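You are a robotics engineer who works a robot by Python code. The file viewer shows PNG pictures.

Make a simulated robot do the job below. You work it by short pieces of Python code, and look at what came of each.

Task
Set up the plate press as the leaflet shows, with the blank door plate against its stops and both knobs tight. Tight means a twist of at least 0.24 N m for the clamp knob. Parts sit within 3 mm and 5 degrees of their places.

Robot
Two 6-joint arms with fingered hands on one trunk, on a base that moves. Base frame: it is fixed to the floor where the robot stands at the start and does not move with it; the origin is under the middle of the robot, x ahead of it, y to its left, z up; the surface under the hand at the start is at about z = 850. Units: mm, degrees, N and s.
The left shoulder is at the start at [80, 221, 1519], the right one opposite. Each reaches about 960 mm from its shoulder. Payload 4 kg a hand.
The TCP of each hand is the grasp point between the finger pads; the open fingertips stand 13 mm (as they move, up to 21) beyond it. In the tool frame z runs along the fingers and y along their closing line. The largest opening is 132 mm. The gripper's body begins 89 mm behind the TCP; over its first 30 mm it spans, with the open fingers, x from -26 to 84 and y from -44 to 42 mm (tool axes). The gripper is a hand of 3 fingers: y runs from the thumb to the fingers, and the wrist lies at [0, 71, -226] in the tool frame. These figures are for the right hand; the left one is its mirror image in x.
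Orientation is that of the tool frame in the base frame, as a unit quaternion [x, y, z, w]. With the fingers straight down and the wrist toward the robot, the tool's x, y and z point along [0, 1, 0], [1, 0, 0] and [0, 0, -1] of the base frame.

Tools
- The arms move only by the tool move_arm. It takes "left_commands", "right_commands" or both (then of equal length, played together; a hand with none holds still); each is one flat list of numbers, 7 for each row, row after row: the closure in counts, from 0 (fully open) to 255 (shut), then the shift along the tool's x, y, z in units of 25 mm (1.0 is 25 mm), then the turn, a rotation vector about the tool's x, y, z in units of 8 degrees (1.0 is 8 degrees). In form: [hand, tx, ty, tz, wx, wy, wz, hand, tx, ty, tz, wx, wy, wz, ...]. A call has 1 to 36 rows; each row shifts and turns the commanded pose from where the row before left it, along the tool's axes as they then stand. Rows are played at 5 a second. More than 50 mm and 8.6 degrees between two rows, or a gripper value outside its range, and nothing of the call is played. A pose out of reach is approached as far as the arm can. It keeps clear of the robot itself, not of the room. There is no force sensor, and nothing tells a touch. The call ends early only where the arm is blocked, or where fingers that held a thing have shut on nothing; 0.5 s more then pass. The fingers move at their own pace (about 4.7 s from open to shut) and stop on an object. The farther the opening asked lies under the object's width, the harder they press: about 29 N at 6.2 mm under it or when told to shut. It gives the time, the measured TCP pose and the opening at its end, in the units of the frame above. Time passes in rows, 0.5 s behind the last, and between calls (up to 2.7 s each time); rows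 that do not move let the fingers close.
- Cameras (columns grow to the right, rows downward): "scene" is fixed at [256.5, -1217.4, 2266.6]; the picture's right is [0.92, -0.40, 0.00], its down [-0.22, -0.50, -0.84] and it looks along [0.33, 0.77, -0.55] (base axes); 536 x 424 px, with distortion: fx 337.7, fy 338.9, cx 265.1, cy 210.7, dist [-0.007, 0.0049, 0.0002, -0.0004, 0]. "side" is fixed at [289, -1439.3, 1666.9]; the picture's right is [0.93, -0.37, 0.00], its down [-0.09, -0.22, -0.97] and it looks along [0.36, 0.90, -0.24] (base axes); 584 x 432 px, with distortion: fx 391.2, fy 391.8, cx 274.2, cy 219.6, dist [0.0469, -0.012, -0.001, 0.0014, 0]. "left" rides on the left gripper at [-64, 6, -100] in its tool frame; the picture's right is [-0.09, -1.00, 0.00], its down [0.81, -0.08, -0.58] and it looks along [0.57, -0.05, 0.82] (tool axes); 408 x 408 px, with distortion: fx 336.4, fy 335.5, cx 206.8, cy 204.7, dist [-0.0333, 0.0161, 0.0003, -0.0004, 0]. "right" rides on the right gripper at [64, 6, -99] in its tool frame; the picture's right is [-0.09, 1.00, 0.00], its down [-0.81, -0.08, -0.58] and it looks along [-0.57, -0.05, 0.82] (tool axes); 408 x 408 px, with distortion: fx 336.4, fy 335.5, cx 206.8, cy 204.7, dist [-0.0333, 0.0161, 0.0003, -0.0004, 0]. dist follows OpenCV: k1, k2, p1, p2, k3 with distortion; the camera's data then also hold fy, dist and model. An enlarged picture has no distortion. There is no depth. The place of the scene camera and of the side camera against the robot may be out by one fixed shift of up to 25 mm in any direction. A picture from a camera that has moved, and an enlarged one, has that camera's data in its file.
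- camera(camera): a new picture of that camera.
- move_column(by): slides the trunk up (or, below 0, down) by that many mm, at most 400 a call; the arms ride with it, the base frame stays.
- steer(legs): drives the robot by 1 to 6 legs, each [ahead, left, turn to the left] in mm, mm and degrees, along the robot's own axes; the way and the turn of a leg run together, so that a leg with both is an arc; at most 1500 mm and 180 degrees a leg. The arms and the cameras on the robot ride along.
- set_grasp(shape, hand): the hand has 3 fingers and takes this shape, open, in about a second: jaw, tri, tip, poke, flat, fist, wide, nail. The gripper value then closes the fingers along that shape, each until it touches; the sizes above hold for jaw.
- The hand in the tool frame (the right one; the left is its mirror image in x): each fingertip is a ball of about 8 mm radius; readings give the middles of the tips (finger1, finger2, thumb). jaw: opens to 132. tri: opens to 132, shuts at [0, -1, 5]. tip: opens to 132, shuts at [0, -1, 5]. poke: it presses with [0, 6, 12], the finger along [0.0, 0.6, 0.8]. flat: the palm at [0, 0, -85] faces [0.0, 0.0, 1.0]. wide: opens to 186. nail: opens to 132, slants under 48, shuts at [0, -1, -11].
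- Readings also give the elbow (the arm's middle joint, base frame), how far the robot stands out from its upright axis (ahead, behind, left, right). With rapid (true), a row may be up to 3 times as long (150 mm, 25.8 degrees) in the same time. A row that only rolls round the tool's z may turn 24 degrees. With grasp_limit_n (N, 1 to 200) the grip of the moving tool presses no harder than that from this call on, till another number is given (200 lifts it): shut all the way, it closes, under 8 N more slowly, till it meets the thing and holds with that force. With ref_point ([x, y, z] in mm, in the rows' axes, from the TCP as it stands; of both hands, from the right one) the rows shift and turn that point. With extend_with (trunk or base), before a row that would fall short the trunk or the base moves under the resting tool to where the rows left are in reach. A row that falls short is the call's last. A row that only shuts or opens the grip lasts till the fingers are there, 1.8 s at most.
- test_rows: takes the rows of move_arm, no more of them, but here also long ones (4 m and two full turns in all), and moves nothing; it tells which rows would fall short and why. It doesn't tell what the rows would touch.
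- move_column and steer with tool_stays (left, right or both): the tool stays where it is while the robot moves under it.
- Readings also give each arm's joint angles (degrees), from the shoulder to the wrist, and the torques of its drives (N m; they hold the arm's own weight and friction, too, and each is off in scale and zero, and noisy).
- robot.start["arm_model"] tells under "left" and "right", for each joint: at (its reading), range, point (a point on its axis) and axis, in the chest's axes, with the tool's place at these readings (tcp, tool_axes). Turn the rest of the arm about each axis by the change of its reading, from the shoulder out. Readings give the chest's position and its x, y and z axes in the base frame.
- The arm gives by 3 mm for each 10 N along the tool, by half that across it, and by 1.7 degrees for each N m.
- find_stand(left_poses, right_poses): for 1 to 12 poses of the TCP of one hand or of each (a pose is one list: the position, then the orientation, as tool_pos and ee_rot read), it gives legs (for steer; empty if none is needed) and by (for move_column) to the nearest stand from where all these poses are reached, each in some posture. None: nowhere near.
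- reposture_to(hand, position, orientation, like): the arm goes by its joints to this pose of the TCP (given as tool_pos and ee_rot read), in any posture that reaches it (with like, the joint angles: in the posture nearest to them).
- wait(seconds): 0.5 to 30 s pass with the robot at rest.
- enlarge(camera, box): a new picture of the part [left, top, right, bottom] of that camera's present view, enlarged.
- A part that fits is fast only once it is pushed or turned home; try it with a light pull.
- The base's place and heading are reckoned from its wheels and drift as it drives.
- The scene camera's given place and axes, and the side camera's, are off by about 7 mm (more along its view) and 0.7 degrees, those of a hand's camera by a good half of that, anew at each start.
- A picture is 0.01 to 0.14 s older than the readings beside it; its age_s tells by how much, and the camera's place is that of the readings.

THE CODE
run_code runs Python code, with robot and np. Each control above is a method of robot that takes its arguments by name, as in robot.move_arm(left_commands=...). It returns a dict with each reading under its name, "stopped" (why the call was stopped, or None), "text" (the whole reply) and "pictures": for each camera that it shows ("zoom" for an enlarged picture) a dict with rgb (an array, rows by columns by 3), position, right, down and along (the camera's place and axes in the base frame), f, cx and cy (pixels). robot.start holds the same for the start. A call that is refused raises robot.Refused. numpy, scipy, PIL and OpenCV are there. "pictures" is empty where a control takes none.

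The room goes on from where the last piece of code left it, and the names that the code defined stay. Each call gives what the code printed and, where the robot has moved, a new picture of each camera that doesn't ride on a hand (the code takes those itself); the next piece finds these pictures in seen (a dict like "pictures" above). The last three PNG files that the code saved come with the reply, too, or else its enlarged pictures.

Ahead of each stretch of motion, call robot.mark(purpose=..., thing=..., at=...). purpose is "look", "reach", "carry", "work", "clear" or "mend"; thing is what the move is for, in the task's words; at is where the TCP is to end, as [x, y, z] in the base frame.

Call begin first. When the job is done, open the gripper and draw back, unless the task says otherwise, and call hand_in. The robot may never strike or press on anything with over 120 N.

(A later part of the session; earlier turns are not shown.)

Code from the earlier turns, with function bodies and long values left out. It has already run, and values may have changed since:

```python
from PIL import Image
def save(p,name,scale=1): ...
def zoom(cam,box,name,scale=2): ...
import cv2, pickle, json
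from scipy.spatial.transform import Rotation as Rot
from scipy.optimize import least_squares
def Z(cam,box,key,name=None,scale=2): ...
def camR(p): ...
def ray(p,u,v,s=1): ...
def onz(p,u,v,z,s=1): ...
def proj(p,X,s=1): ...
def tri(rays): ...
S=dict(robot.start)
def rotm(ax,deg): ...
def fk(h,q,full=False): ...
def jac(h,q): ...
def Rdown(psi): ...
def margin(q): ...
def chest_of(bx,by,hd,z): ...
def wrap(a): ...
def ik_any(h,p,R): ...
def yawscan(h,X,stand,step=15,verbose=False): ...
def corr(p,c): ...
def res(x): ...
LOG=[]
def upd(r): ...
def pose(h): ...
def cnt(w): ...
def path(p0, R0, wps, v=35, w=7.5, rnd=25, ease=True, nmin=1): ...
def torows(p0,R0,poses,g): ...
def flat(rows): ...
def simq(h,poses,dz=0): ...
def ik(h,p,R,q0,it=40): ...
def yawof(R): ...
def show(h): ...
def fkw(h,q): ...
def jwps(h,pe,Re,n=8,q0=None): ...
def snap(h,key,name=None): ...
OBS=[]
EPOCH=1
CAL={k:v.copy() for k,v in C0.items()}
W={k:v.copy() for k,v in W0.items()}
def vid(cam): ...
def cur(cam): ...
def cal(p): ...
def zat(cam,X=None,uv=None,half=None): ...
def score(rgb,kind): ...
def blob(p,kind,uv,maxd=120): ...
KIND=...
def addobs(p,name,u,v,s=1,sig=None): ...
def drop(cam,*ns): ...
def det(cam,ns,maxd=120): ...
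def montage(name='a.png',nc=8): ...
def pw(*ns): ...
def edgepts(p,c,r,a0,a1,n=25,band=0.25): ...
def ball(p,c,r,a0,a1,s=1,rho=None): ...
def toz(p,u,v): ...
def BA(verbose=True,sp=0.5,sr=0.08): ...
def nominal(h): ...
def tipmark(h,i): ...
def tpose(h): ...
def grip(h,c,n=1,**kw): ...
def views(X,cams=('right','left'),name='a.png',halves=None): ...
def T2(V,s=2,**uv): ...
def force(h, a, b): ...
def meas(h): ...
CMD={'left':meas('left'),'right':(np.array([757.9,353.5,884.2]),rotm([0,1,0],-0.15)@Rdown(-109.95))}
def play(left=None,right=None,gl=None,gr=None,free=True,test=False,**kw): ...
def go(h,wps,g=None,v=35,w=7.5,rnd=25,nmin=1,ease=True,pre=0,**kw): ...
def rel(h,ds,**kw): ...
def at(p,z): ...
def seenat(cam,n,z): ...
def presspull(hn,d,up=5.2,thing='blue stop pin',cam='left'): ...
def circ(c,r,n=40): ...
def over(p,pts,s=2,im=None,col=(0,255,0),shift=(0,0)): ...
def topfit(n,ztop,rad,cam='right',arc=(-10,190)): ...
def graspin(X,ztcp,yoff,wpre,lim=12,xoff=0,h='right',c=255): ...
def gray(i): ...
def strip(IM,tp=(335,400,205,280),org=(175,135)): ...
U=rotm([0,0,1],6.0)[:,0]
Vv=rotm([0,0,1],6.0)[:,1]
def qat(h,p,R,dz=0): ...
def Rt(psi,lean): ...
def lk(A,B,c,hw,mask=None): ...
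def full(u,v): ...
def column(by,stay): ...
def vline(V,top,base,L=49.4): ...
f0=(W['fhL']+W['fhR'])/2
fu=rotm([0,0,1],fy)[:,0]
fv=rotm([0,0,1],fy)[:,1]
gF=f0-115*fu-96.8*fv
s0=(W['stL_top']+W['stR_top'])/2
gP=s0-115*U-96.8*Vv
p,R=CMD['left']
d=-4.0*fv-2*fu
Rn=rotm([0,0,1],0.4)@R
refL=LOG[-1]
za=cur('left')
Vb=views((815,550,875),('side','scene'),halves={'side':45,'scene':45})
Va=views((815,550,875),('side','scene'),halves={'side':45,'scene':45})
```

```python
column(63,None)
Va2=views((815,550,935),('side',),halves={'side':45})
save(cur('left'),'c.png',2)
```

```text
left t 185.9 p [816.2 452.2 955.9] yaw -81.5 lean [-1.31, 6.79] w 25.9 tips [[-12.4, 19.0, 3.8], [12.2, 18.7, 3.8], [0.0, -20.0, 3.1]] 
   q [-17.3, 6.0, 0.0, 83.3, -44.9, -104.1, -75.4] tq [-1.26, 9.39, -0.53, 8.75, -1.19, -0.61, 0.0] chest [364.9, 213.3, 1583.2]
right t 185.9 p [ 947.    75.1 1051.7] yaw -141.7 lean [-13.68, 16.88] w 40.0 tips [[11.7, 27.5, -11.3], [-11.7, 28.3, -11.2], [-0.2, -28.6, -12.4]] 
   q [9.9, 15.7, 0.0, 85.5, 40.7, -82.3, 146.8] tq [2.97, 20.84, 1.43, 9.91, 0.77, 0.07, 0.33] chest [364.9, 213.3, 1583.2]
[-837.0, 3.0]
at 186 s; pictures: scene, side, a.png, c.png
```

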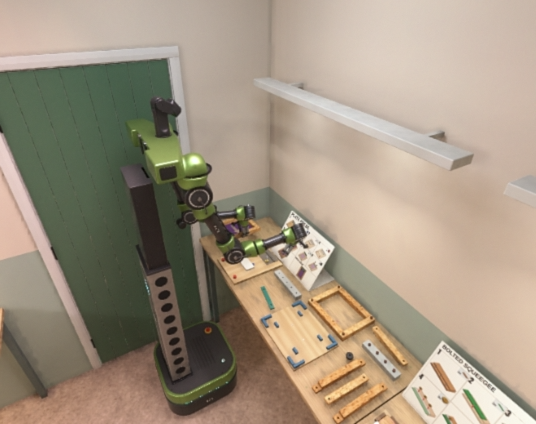

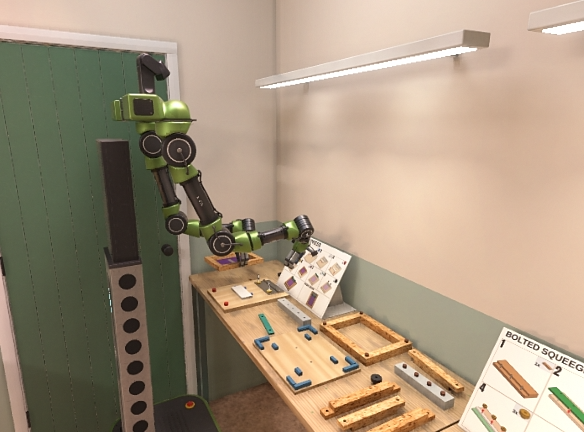

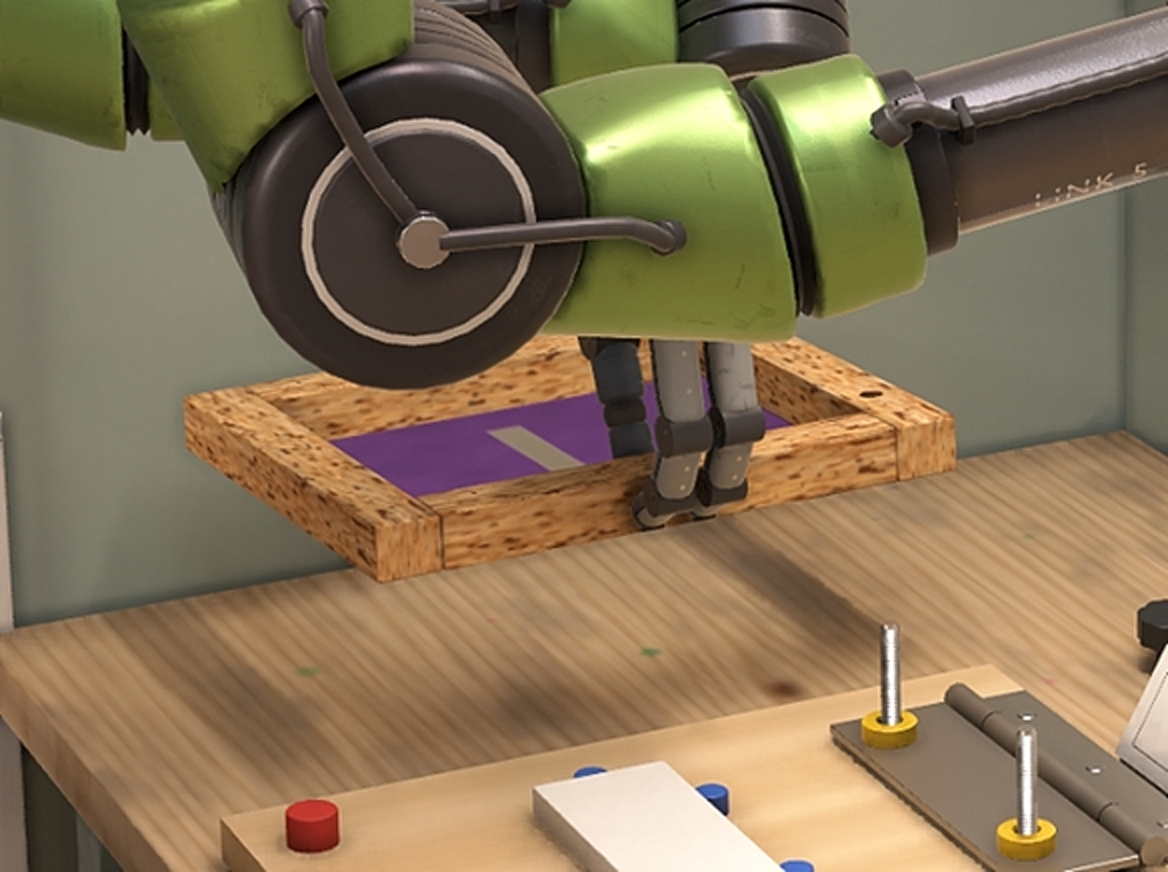

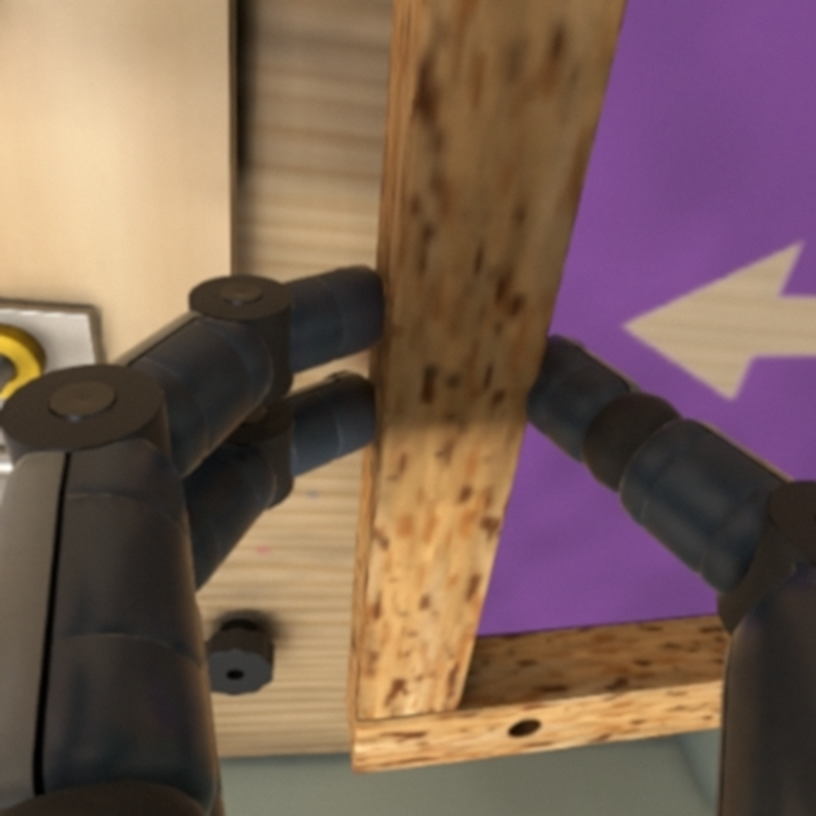

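```python
Vf=views((900,550,955),('right','scene','left'),halves={'right':60,'scene':30,'left':100})
Vk1=zat('left',W['k1'],half=34)
print(W['k1'],W['fhR'] if 'fhR' in W else fhR, fu,fv, [k for k in W])
```

```text
[1034.8  425.7  873.5] [926.6 505.  872.8] [1.  0.1 0. ] [-0.1  1.   0. ] ['hRL', 'hB1', 'hB2', 'hB3', 'hRR', 'stL_top', 'stL_bot', 'stR_top', 'stR_bot', 'sp1', 'sp2', 'fhR', 'fhL', 'barh1', 'barh2', 'b1', 'b2', 'b3', 'r1', 'r2', 'k2', 'k1', 'spot', 'gspot', 'cFL', 'cFR', 'cBL', 'cBR', 'frFR', 'frBR', 'frBL', 'jigc', 'hgR', 'pink', 'pl1', 'pl2', 'pl3', 'g2', 'leafL', 'frFL', 'b1c', 'b2c', 'b3c', 'r1c', 'r2c', 'sp1c', 'sp2c', 'hoA', 'hoB', 'pB1', 'pB2', 'pB3', 'pl4', 'fFR', 'fiFR', 'fiBR', 'fiBL', 'fBL', 'fiFL']
at 186 s; pictures: a.png, b.png, c.png
```

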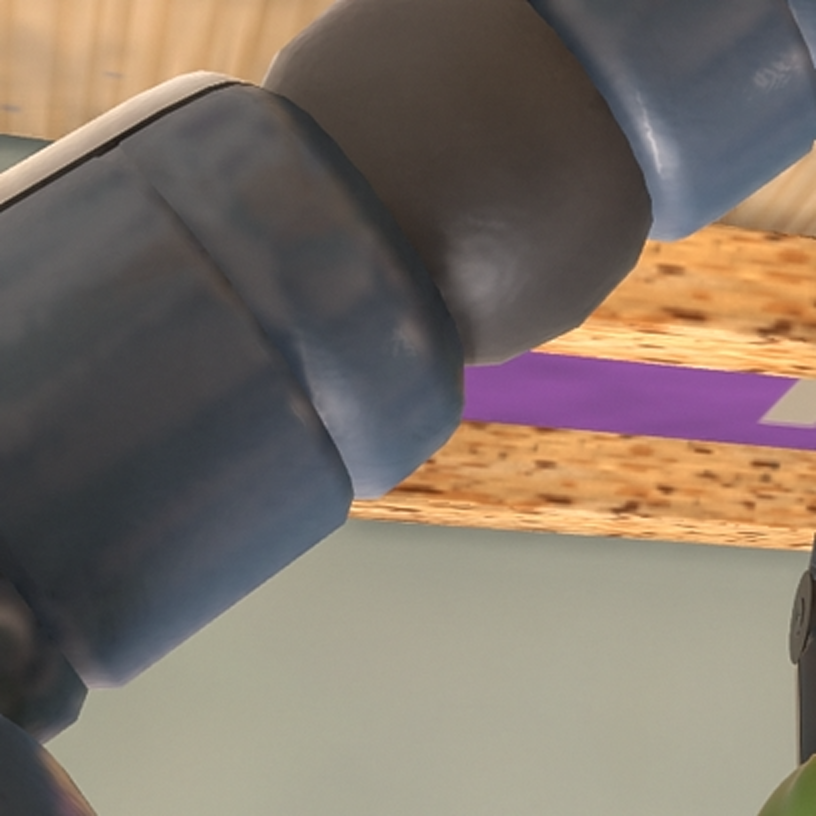

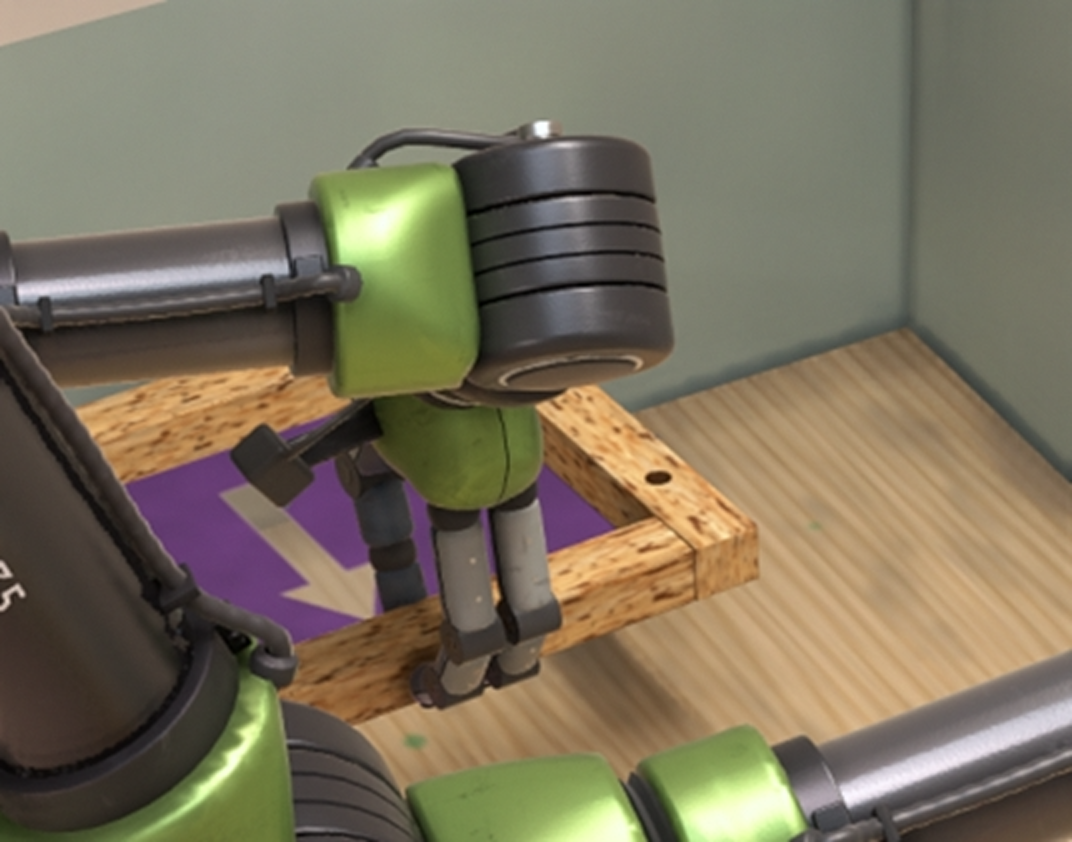

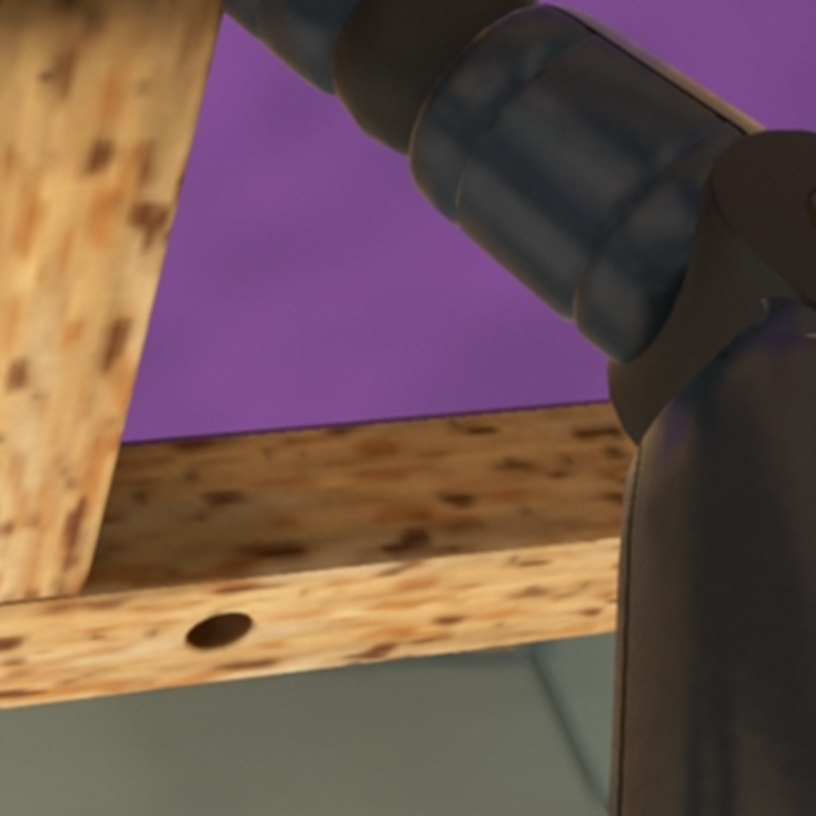

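```python
np.set_printoptions(precision=2,suppress=True)
RF0=np.c_[fu,fv,[0,0,1]]
for k in ['fhR','fhL','frFR','frBR','frBL','frFL','fFR','fiFR','fiBR','fiBL','fBL','fiFL']: print(k,RF0.T@(W[k]-f0))
FM={'hR':(0,-60,0),'hL':(0,60,0),'BR':(14,-110,0),'BL':(14,110,0),'FR':(-246,-110,0),'FL':(-246,110,0),'iBR':(-14,-82,0),'iBL':(-14,82,0),'iFR':(-218,-82,0),'iFL':(-218,82,0),'jBR':(-14,-110,0),'jFR':(-218,-110,0)}
FM={k:np.array(v,float) for k,v in FM.items()}
for k in list(FM): FM[k+'b']=FM[k]-[0,0,24]
def rigid(obs,M,p0,R0,verbose=True):
    # obs: list of (picture,name,u,v,scale)
    rs=[(ray(cal(p),u,v,s),M[n]) for p,n,u,v,s in obs]
    def f(x):
        R=Rot.from_rotvec(np.radians(x[3:])).as_matrix()@R0; out=[]
        for (o,d),m in rs:
            X=x[:3]+R@m-o; out.append(X-d*(X@d))
        return np.concatenate(out)
    s=least_squares(f,np.r_[p0,0,0,0]); R=Rot.from_rotvec(np.radians(s.x[3:])).as_matrix()@R0
    if verbose: print('p',s.x[:3],'yaw,pitch,roll',Rot.from_matrix(R).as_euler('ZYX',degrees=True),'res',[(o[0]['cam'],o[1],round(float(np.linalg.norm(e)),1)) for o,e in zip(obs,s.fun.reshape(-1,3))])
    return s.x[:3],R
sd=Va2['side'];sc=Vf['scene'];lf=cur('left')
obs=[(sd,'FL',184,398,2),(sd,'FR',377,521,2),(sd,'BR',956,416,2),(sd,'hR',870,394,2),(sd,'FRb',380,583,2),(sd,'BRb',956,469,2),(sd,'FLb',186,450,2),
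 (sc,'hR',658,477.5,2),(sc,'BR',757,523,2),(sc,'BRb',757,577,2),(sc,'iBR',657,515,2),
 (Vf['left'],'hR',219,630,2),(Vf['left'],'iBR',84,593,2),(lf,'BR',355,771,2)]
pF,RF=rigid(obs,FM,f0+[0,0,87],RF0)
print(meas('left')[0])
```

```text
fhR [  0.56 -61.03  -0.76]
fhL [ 0.63 59.96 -0.77]
frFR [-252.74 -124.2    -0.12]
frBR [  14.26 -110.04   -0.75]
frBL [  3.31 101.57  -0.19]
frFL [-253.35   94.46   -0.14]
fFR [-243.44 -111.6    -0.78]
fiFR [-216.17  -83.6    -0.78]
fiBR [-13.01 -82.97  -0.78]
fiBL [-14.76  80.39  -0.77]
fBL [ 12.74 107.66  -0.77]
fiFL [-218.32   81.4    -0.77]
p [918.01 566.01 955.63] yaw,pitch,roll [ 8.6   0.46 -3.5 ] res [('side', 'FL', 1.1), ('side', 'FR', 1.1), ('side', 'BR', 0.7), ('side', 'hR', 0.7), ('side', 'FRb', 0.9), ('side', 'BRb', 0.9), ('side', 'FLb', 0.6), ('scene', 'hR', 0.2), ('scene', 'BR', 1.0), ('scene', 'BRb', 1.7), ('scene', 'iBR', 0.4), ('left', 'hR', 0.8), ('left', 'iBR', 0.8), ('left', 'BR', 0.5)]
[816.95 452.53 955.45]
at 186 s; pictures: none, as the robot has not moved
```

```python
FM['FR'][0]=FM['FL'][0]=FM['FRb'][0]=FM['FLb'][0]=-245
pT,RT=meas('left')
FinT=(RT.T@(pF-pT),RT.T@RF)   # frame in tool
def tool_for(pw,Rw,inT): 
    R=Rw@inT[1].T; return np.array(pw)-R@inT[0],R
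RB=rotm([0,0,1],6.1)
pH,RH=tool_for(at(s0,962),RB,FinT); print(pH,yawof(RH),np.degrees(RH[:2,2]))
def qs(h,p,R,st):
    c,Rc=chest_of(*st); return ik_any(h,Rc.T@(np.array(p)-c),Rc.T@R)
for st in [(383,-8,5.5,1583),(363,-10,5.5,1583),(385,-30,5.5,1583),(365,-40,5.5,1583),(380,30,5.5,1583)]:
    print(st)
    print('  frame hover',qs('left',pH,RH,st),'seat',qs('left',pH-[0,0,57],RH,st))
    print('  bar pick',qs('left',(781,-28,849),Rdown(-184.8),st),'place',qs('left',at(s0,935),Rdown(-174),st))
    print('  k2',qs('right',at(W['k2'],870),Rdown(-185),st),'k1',qs('left',at(W['k1'],870),Rdown(-180),st))
    for h in('left','right'):
        for k in('stL_top','stR_top'): print('  ',h[0],k,yawscan(h,at(W[k],935),st))
```

```text
[778.3  176.41 954.96] -83.96290807020904 [-0.89 10.32]
(383, -8, 5.5, 1583)
  frame hover [ -29.24    0.01   88.96  -46.16 -111.65  -69.06] seat [ -29.24    1.97   77.01  -43.84 -104.57  -61.63]
  bar pick [ -47.43    0.96   72.41  -33.45  -44.74 -124.76] place [  3.45  -0.35  88.77   2.53 -48.49 176.06]
  k2 [ 39.89  30.72  33.19  35.55 -32.86 125.68] k1 None
   l stL_top #7#####|####66|6666##|######
   l stR_top 7######|##6666|666###|#####7
   r stL_top        |      |      |      
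   r stR_top ###7###|#     |      |    ##
(363, -10, 5.5, 1583)
  frame hover [ -27.82    2.76   85.83  -46.46 -110.36  -69.82] seat [ -27.82    4.84   73.62  -44.28 -103.22  -62.29]
  bar pick [ -45.15    3.22   69.79  -32.43  -43.24 -127.09] place [  3.29   2.78  85.22   2.4  -48.06 176.25]
  k2 [ 38.49  39.08  17.43  42.82 -26.35 118.14] k1 None
   l stL_top #7#####|####66|666###|######
   l stR_top 7######|###666|66####|#####7
   r stL_top        |      |      |      
   r stR_top ###7###|      |      |     #
(385, -30, 5.5, 1583)
  frame hover [ -26.24   -1.56   90.68  -47.02 -109.57  -71.38] seat [ -26.24    0.35   78.85  -44.96 -102.67  -63.96]
  bar pick [ -44.93   -1.56   75.22  -31.93  -43.68 -127.87] place [  6.79  -0.02  88.42   5.37 -48.69 171.62]
  k2 [ 37.94  26.42  40.57  31.57 -34.46 131.43] k1 None
   l stL_top #7#####|####66|6666##|######
   l stR_top 7######|###666|666###|#####7
   r stL_top        |      |      |      
   r stR_top ###7###|#     |      |     #
(365, -40, 5.5, 1583)
  frame hover [ -23.79    0.83   88.04  -47.57 -107.61  -72.94] seat [ -23.79    2.83   76.01  -45.72 -100.71  -65.43]
  bar pick [ -41.63   -0.03   73.53  -30.02  -41.92 -131.74] place [  7.58   3.37  84.54   6.09 -48.28 170.51]
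  k2 [ 35.8   30.05  34.36  31.99 -31.24 131.98] k1 None
   l stL_top #7#####|#####6|666###|######
   l stR_top 7######|###666|66####|#####7
   r stL_top        |      |      |      
   r stR_top  ##7## |      |      |      
(380, 30, 5.5, 1583)
  frame hover [ -34.07    3.05   85.5   -44.46 -114.78  -65.04] seat [ -34.07    5.14   73.25  -41.78 -107.36  -57.6 ]
  bar pick [ -51.29    5.68   66.8   -35.81  -46.11 -119.78] place [  -2.36   -0.5    88.95   -2.46  -48.5  -176.19]
  k2 None k1 None
   l stL_top #7#####|###666|666###|######
   l stR_top 7######|##6666|66####|#####7
   r stL_top        |      |      |      
   r stR_top ###7###|###   |      |  ####
at 186 s; pictures: none, as the robot has not moved
```

```python
leg=np.array([-5,-260,0.]); disp=rotm([0,0,1],5.5)@leg
go('left',[(pH-disp+[0,0,2],RH)],v=12,w=1.0)
V=views((800,530,945),('side','scene'),halves={'side':45,'scene':35})
save(cur('left'),'c.png',2)
```

```text
left t 187.9 p [757.1 434.7 958. ] yaw -83.9 lean [-0.65, 10.02] w 25.9 tips [[-12.4, 19.0, 3.8], [12.2, 18.7, 3.8], [0.0, -20.0, 3.1]] 
   q [-23.8, -2.3, 0.0, 92.0, -47.4, -108.0, -73.1] tq [-1.18, 6.86, -0.25, 8.28, -1.21, -0.71, 0.06] chest [364.5, 213.3, 1583.0]
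   meas [757.37 434.7  957.85] off [-0.99 -0.99  0.9 ] [-0.36, -0.19, 0.1]
at 188 s; pictures: scene, side, a.png, b.png, c.png
```

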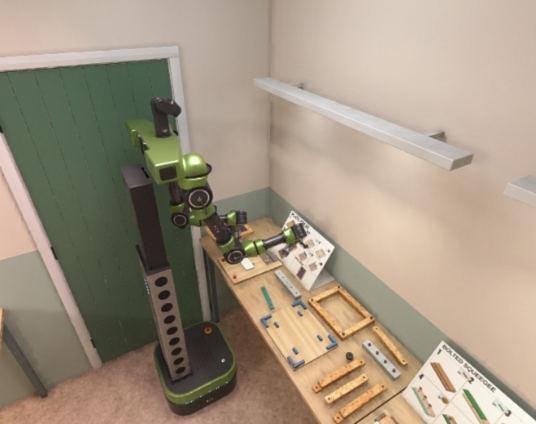

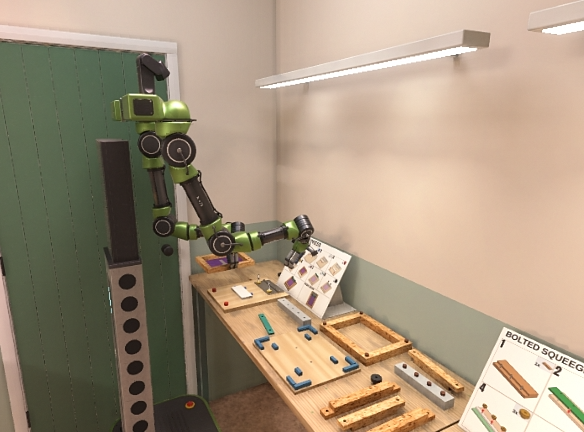

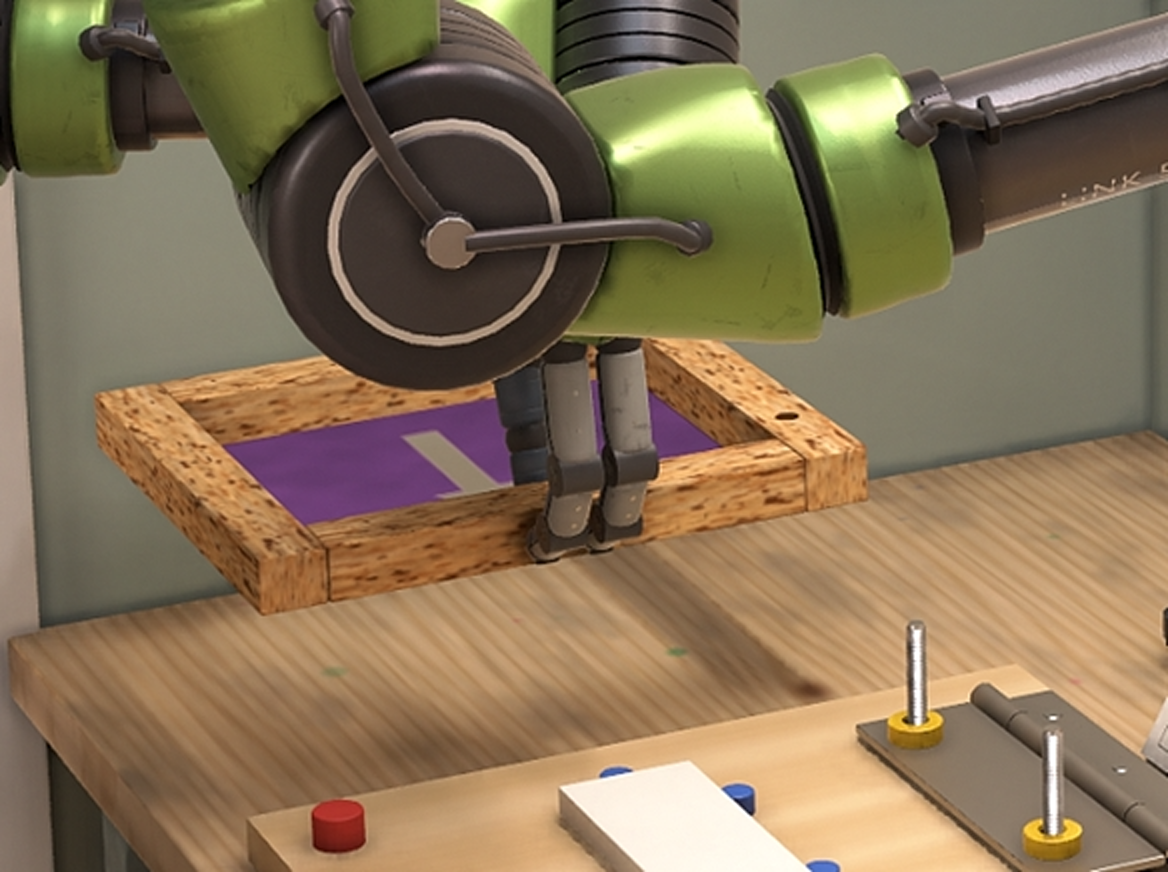

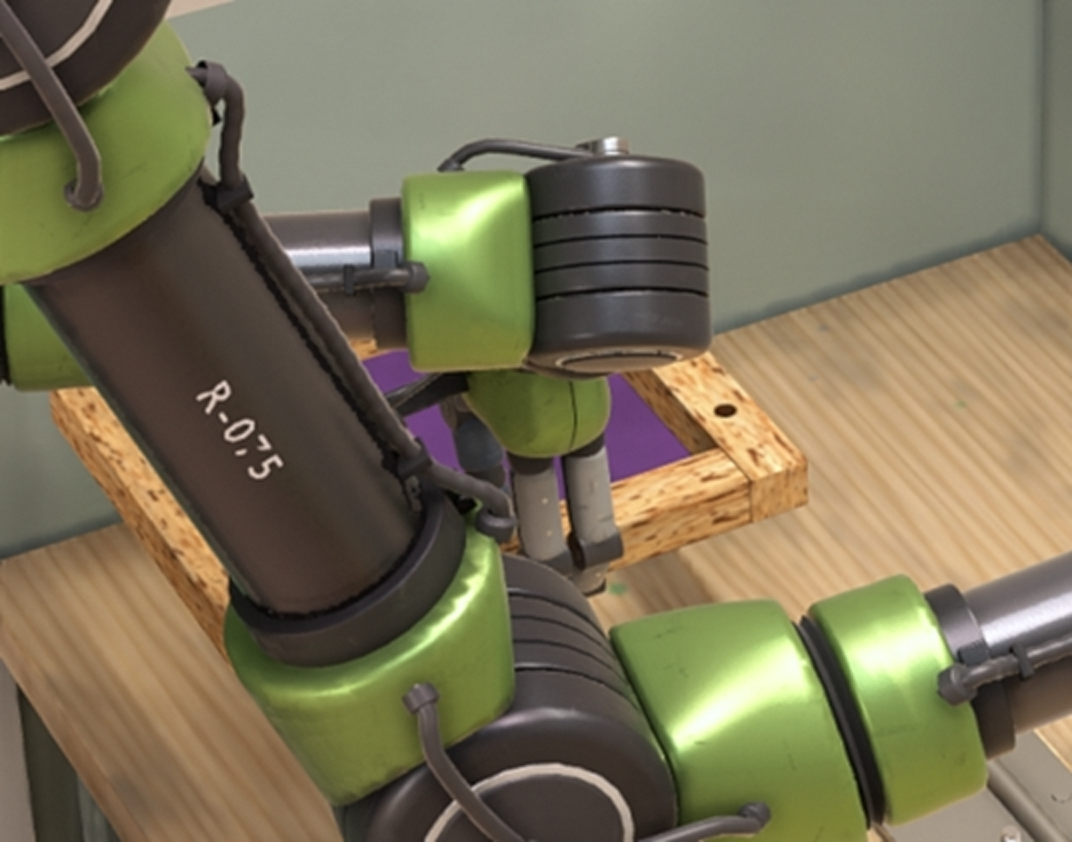

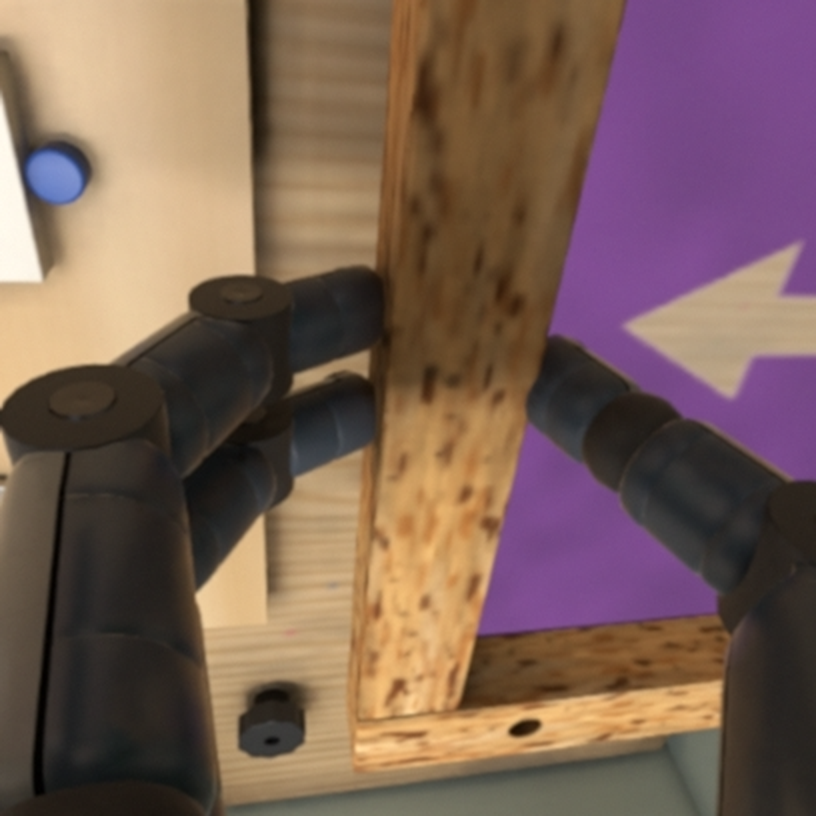

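```python
sd=V['side'];sc=V['scene']
pF,RF=rigid([(sd,'FL',95,395,2),(sd,'FR',259,559,2),(sd,'BR',866,449,2),(sd,'hR',786,416,2),(sd,'FRb',262,615,2),(sd,'BRb',867,500,2),(sd,'FLb',98,446,2),(sc,'hR',724.5,410,2),(sc,'BR',806,460,2),(sc,'iBR',720,448,2),(sc,'FL',52,392,2),(cur('left'),'hR',524.5,728,2),(cur('left'),'BR',355,771,2)],FM,pF,RF)
REFST={k:zat('side',W[k],half=12) for k in('stL_top','stR_top')}
W1={k:v.copy() for k,v in W.items()}; CAL1={k:v.copy() for k,v in CAL.items()}
assert pF[2]-24>933
r=upd(robot.steer(legs=[[-5,-260,0]])); EPOCH+=1
for h in('left','right'): CMD[h]=meas(h); show(h)
print(S['robot x, y, heading'])
save(cur('left'),'c.png',2);save(cur('right'),'b.png',2)
V=views((800,260,920),('side',),halves={'side':49})
```

```text
p [863.57 543.23 963.66] yaw,pitch,roll [ 6.34 -0.34 -0.43] res [('side', 'FL', 1.1), ('side', 'FR', 0.4), ('side', 'BR', 1.6), ('side', 'hR', 0.1), ('side', 'FRb', 0.8), ('side', 'BRb', 0.8), ('side', 'FLb', 2.2), ('scene', 'hR', 0.8), ('scene', 'BR', 0.7), ('scene', 'iBR', 0.6), ('scene', 'FL', 4.4), ('left', 'hR', 0.8), ('left', 'BR', 0.9)]
left t 190.4 p [778.5 172.2 958.7] yaw -83.9 lean [-0.9, 10.36] w 25.9 tips [[-12.4, 19.0, 3.8], [12.2, 18.7, 3.8], [0.0, -20.0, 3.1]] 
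   q [-24.0, -2.1, 0.0, 91.8, -47.7, -108.3, -73.1] tq [-0.6, 6.98, -0.16, 7.82, -1.31, -0.63, 0.11] chest [385.3, -50.6, 1584.8]
right t 190.4 p [ 965.6 -187.1 1051.1] yaw -141.8 lean [-13.42, 16.89] w 40.0 tips [[11.7, 27.5, -11.3], [-11.7, 28.3, -11.2], [-0.2, -28.6, -12.4]] 
   q [10.0, 15.7, 0.0, 85.6, 40.7, -82.4, 146.9] tq [2.76, 21.53, -0.03, 8.86, 0.89, 0.22, 0.33] chest [385.3, -50.6, 1584.8]
[383.2, -46.3, 5.7]
at 190 s; pictures: scene, side, c.png, b.png, a.png
```

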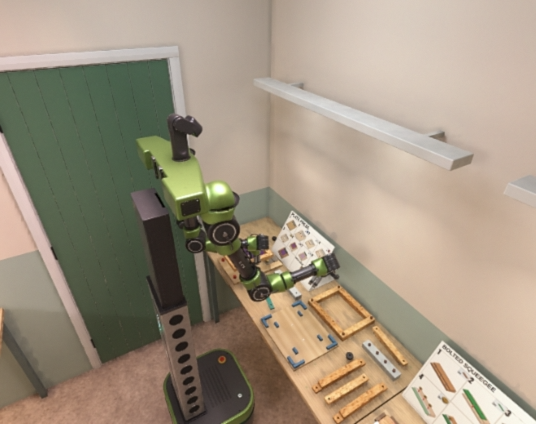

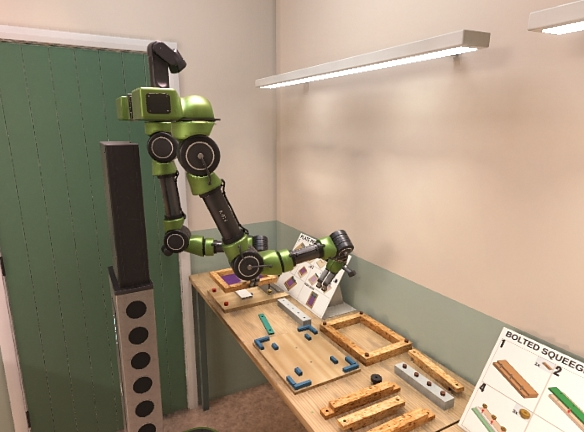

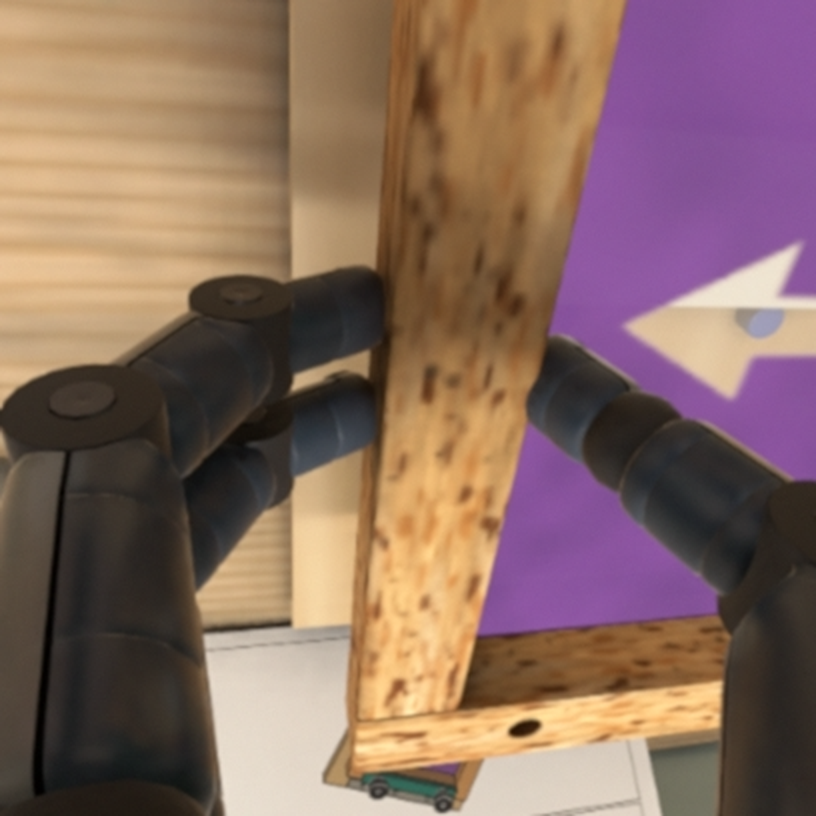

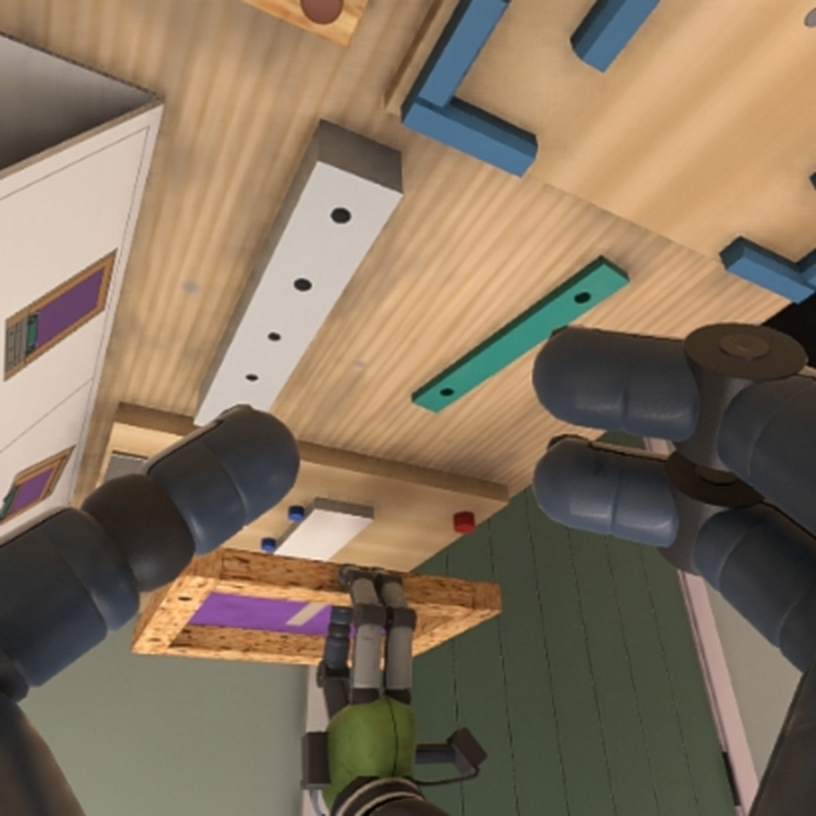

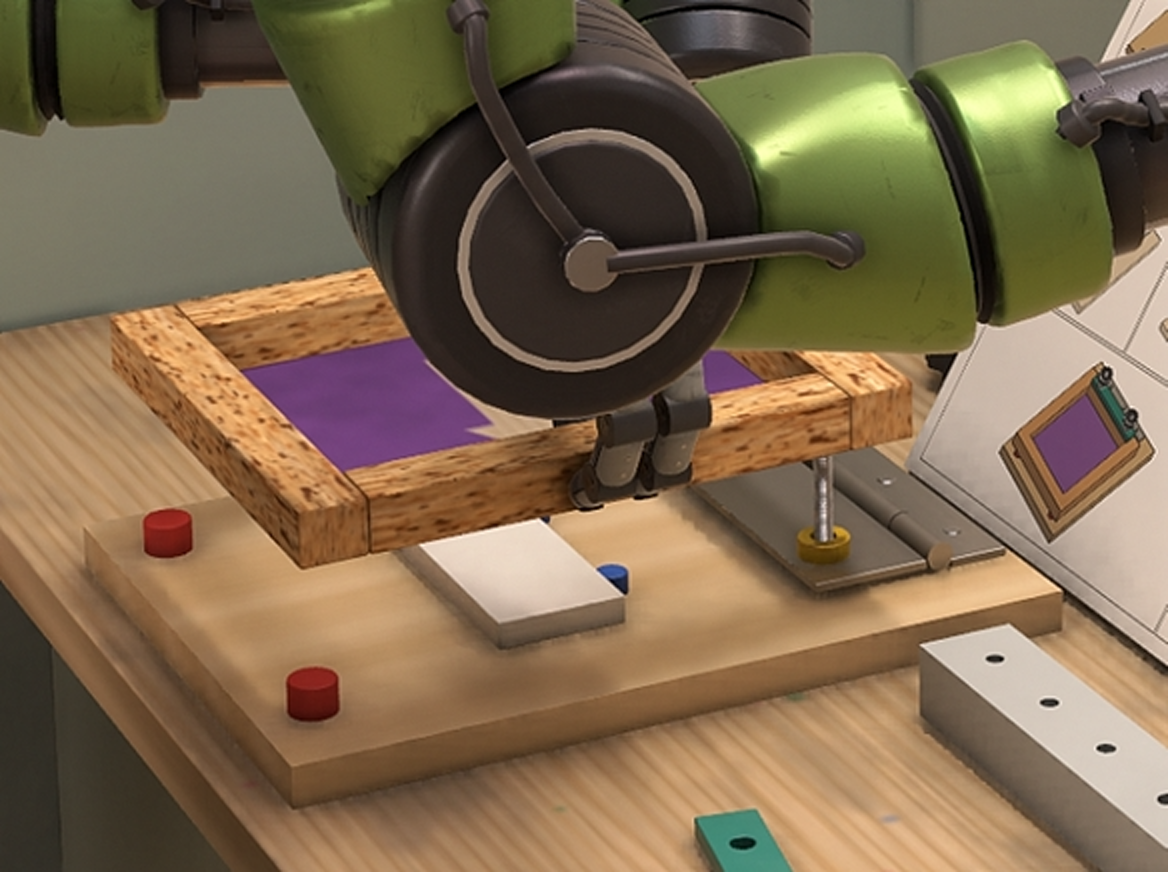

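```python
Vs=V
V=views(at(s0,955),('right','scene','side'),halves={'right':34,'scene':20,'side':20})
```

```text
at 190 s; pictures: a.png, b.png, c.png
```

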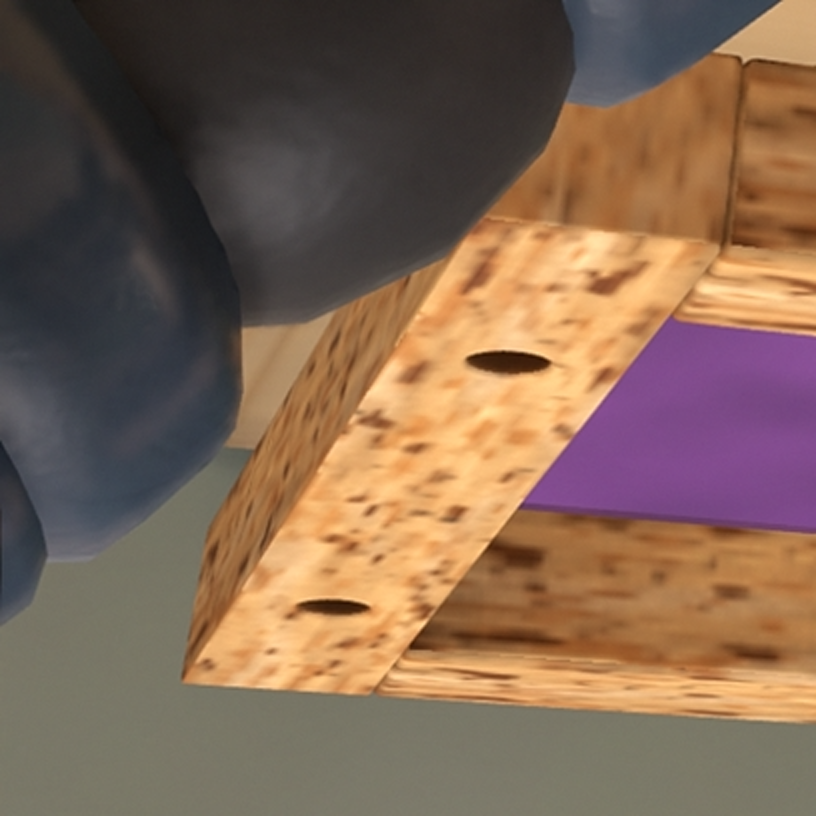

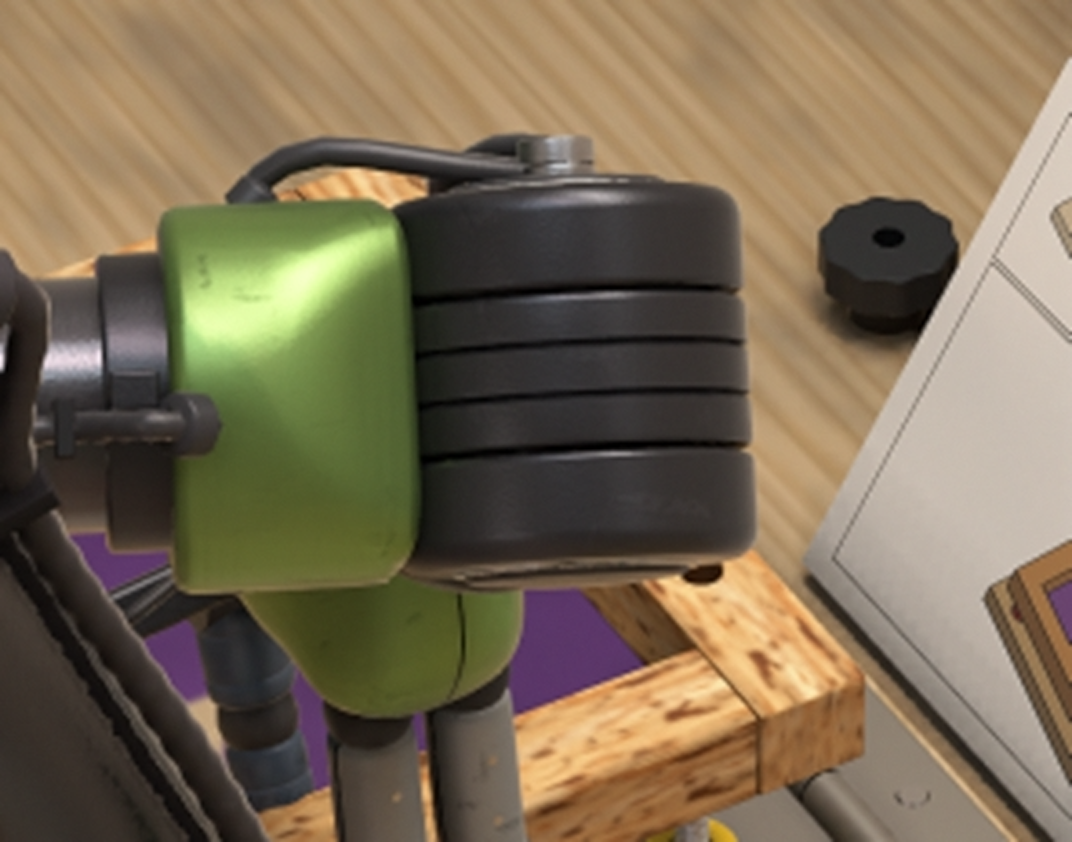

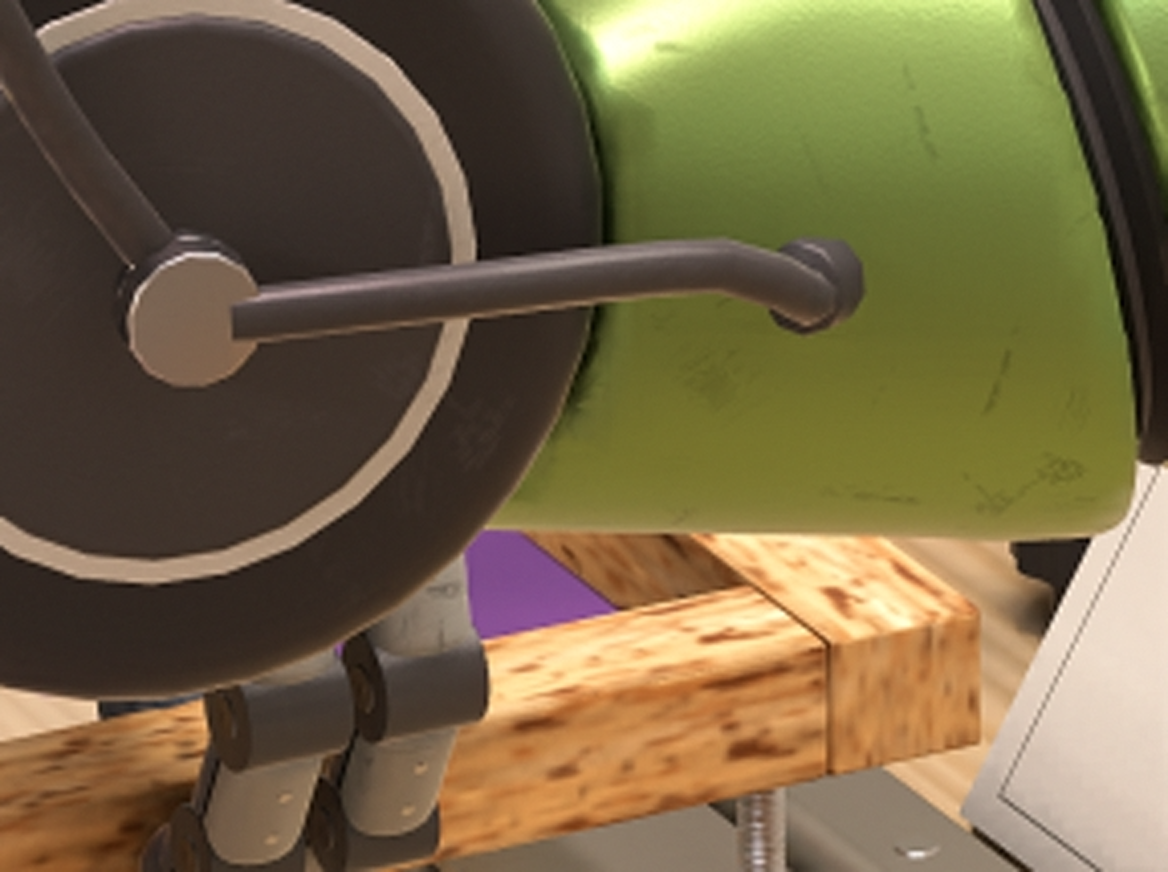

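```python
print(KIND)
from collections import Counter
print(Counter(o[1] for o in OBS))
for k in ['hoA','hoB','spot','g2','gspot','jigc','leafL','pl1','pl2','pl3','pl4','pB1','pB2','pB3','cFR','cBR','b1','r1','r2','b2','b3']: print(k,W[k],proj(cal(cur('right')),W[k],2)[0],proj(cal(cur('left')),W[k],2)[0])
```

```text
{'hRL': 'dark', 'hRR': 'dark', 'hB1': 'dark', 'hB2': 'dark', 'hB3': 'dark', 'b1c': 'blue', 'b2c': 'blue', 'b3c': 'blue', 'r1c': 'red', 'r2c': 'red', 'sp1c': 'yellow', 'sp2c': 'yellow', 'barh1': 'dark', 'barh2': 'dark', 'fhL': 'dark', 'fhR': 'dark', 'pB1': 'blue'}
Counter({'hB3': 7, 'hRL': 6, 'sp1': 6, 'cBL': 6, 'b2c': 5, 'stR_top': 5, 'cFL': 5, 'hgR': 5, 'hoA': 5, 'hRR': 4, 'hB1': 4, 'hB2': 4, 'b1c': 4, 'b3c': 4, 'barh1': 4, 'stL_top': 4, 'sp2': 4, 'fhR': 4, 'spot': 4, 'gspot': 4, 'frBR': 4, 'pink': 4, 'hoB': 4, 'sp1c': 3, 'barh2': 3, 'stR_bot': 3, 'fhL': 3, 'cFR': 3, 'cBR': 3, 'g2': 3, 'tip0_right@12.7': 3, 'tip1_right@12.7': 3, 'pl3': 3, 'pl2': 3, 'fFR': 3, 'fiFR': 3, 'fiBR': 3, 'r1c': 2, 'r2c': 2, 'stL_bot': 2, 'k2': 2, 'jigc': 2, 'leafL': 2, 'tip2_right@12.7': 2, 'pl1': 2, 'pl4': 2, 'fiBL': 2, 'tip2_left@178.6': 2, 'sp2c': 1, 'k1': 1, 'fBL': 1, 'fiFL': 1, 'tip0_left@178.6': 1, 'tip1_left@178.6': 1})
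hoA [890.97 119.51 879.41] [249.51 436.19] [186.11 518.98]
hoB [930.26 123.71 879.37] [191.47 423.99] [196.42 592.2 ]
spot [ 653.68 -120.85  849.55] [748.79 325.79] [-25436.01 -17298.06]
g2 [ 818.63 -480.09  849.55] [ 7257.4  -6150.12] [-1338234.78  -148668.25]
gspot [ 729.71 -557.31  849.57] [ 35421.16 -24255.99] [1.46e+11 3.07e+10]
jigc [ 715.91 -467.62  855.96] [ 2849.46 -1141.55] [-7.47e+11 -1.84e+11]
leafL [970.91 335.53 855.26] [ 71.93 497.13] [615.27 601.19]
pl1 [663.55  62.68 861.1 ] [544.78 456.99] [-166.15 -582.82]
pl2 [686.94 -74.2  861.09] [661.67 361.4 ] [-3402.42 -2058.35]
pl3 [740.15 -65.28 861.11] [595.2  342.57] [-1123.84  -286.23]
pl4 [716.81  72.29 861.11] [486.29 445.95] [ -22.84 -125.56]
pB1 [756.37 349.82 872.67] [288.05 561.54] [897.04 233.14]
pB2 [794.42 316.72 872.69] [266.39 544.59] [766.55 320.94]
pB3 [802.91 236.94 872.63] [293.74 513.33] [560.23 320.37]
cFR [643.34 134.78 867.23] [506.95 501.98] [ 303.81 -581.9 ]
cBR [972.75 167.83 867.21] [113.06 421.71] [298.31 631.73]
b1 [907.87  94.65 885.35] [238.72 420.68] [110.1  564.33]
r1 [922.22 -34.82 890.14] [306.99 303.99] [-343.62  608.36]
r2 [927.54 -83.8  890.14] [344.92 237.22] [-567.11  628.09]
b2 [912.54  53.04 885.35] [257.11 387.27] [-20.39 573.4 ]
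b3 [917.14  10.81 885.36] [279.18 347.78] [-162.56  583.15]
at 190 s; pictures: none, as the robot has not moved
```

```python
for k in('r2','r1','b3','b2'): W['ph'+k]=at(W[k],879.4); KIND['ph'+k]='dark'
ph=['phr2','phr1','phb3','phb2']
det('right',['barh1','barh2']+ph); det('side',ph); montage('a.png')
def tiles(items,name='b.png',nc=3):
    out=[];ims=[]
    for cam,X,hf in items:
        p=zat(cam,W[X] if isinstance(X,str) else X,half=hf); out.append(p); im=np.zeros((408,408,3),np.uint8)
        if p is not None:
            a=p['rgb']; im[:min(408,a.shape[0]),:min(408,a.shape[1])]=a[:408,:408]
        cv2.putText(im,cam+' '+(X if isinstance(X,str) else ''),(2,14),0,0.5,(255,255,255),1); ims.append(im)
    while len(ims)%nc: ims.append(np.zeros_like(ims[0]))
    Image.fromarray(np.vstack([np.hstack(ims[i:i+nc]) for i in range(0,len(ims),nc)])).save(name); return out
Z=tiles([('right','cFR',34),('right','cBR',34),('left','cBR',34),('right',at(W['pB3'],877),34),('right',pH+RB@[-130,-13,0],34),('left',at(W['pB2'],877),34)])
print(W['hgR'])
```

```text
[878.09 199.91 872.08]
at 190 s; pictures: a.png, b.png
```

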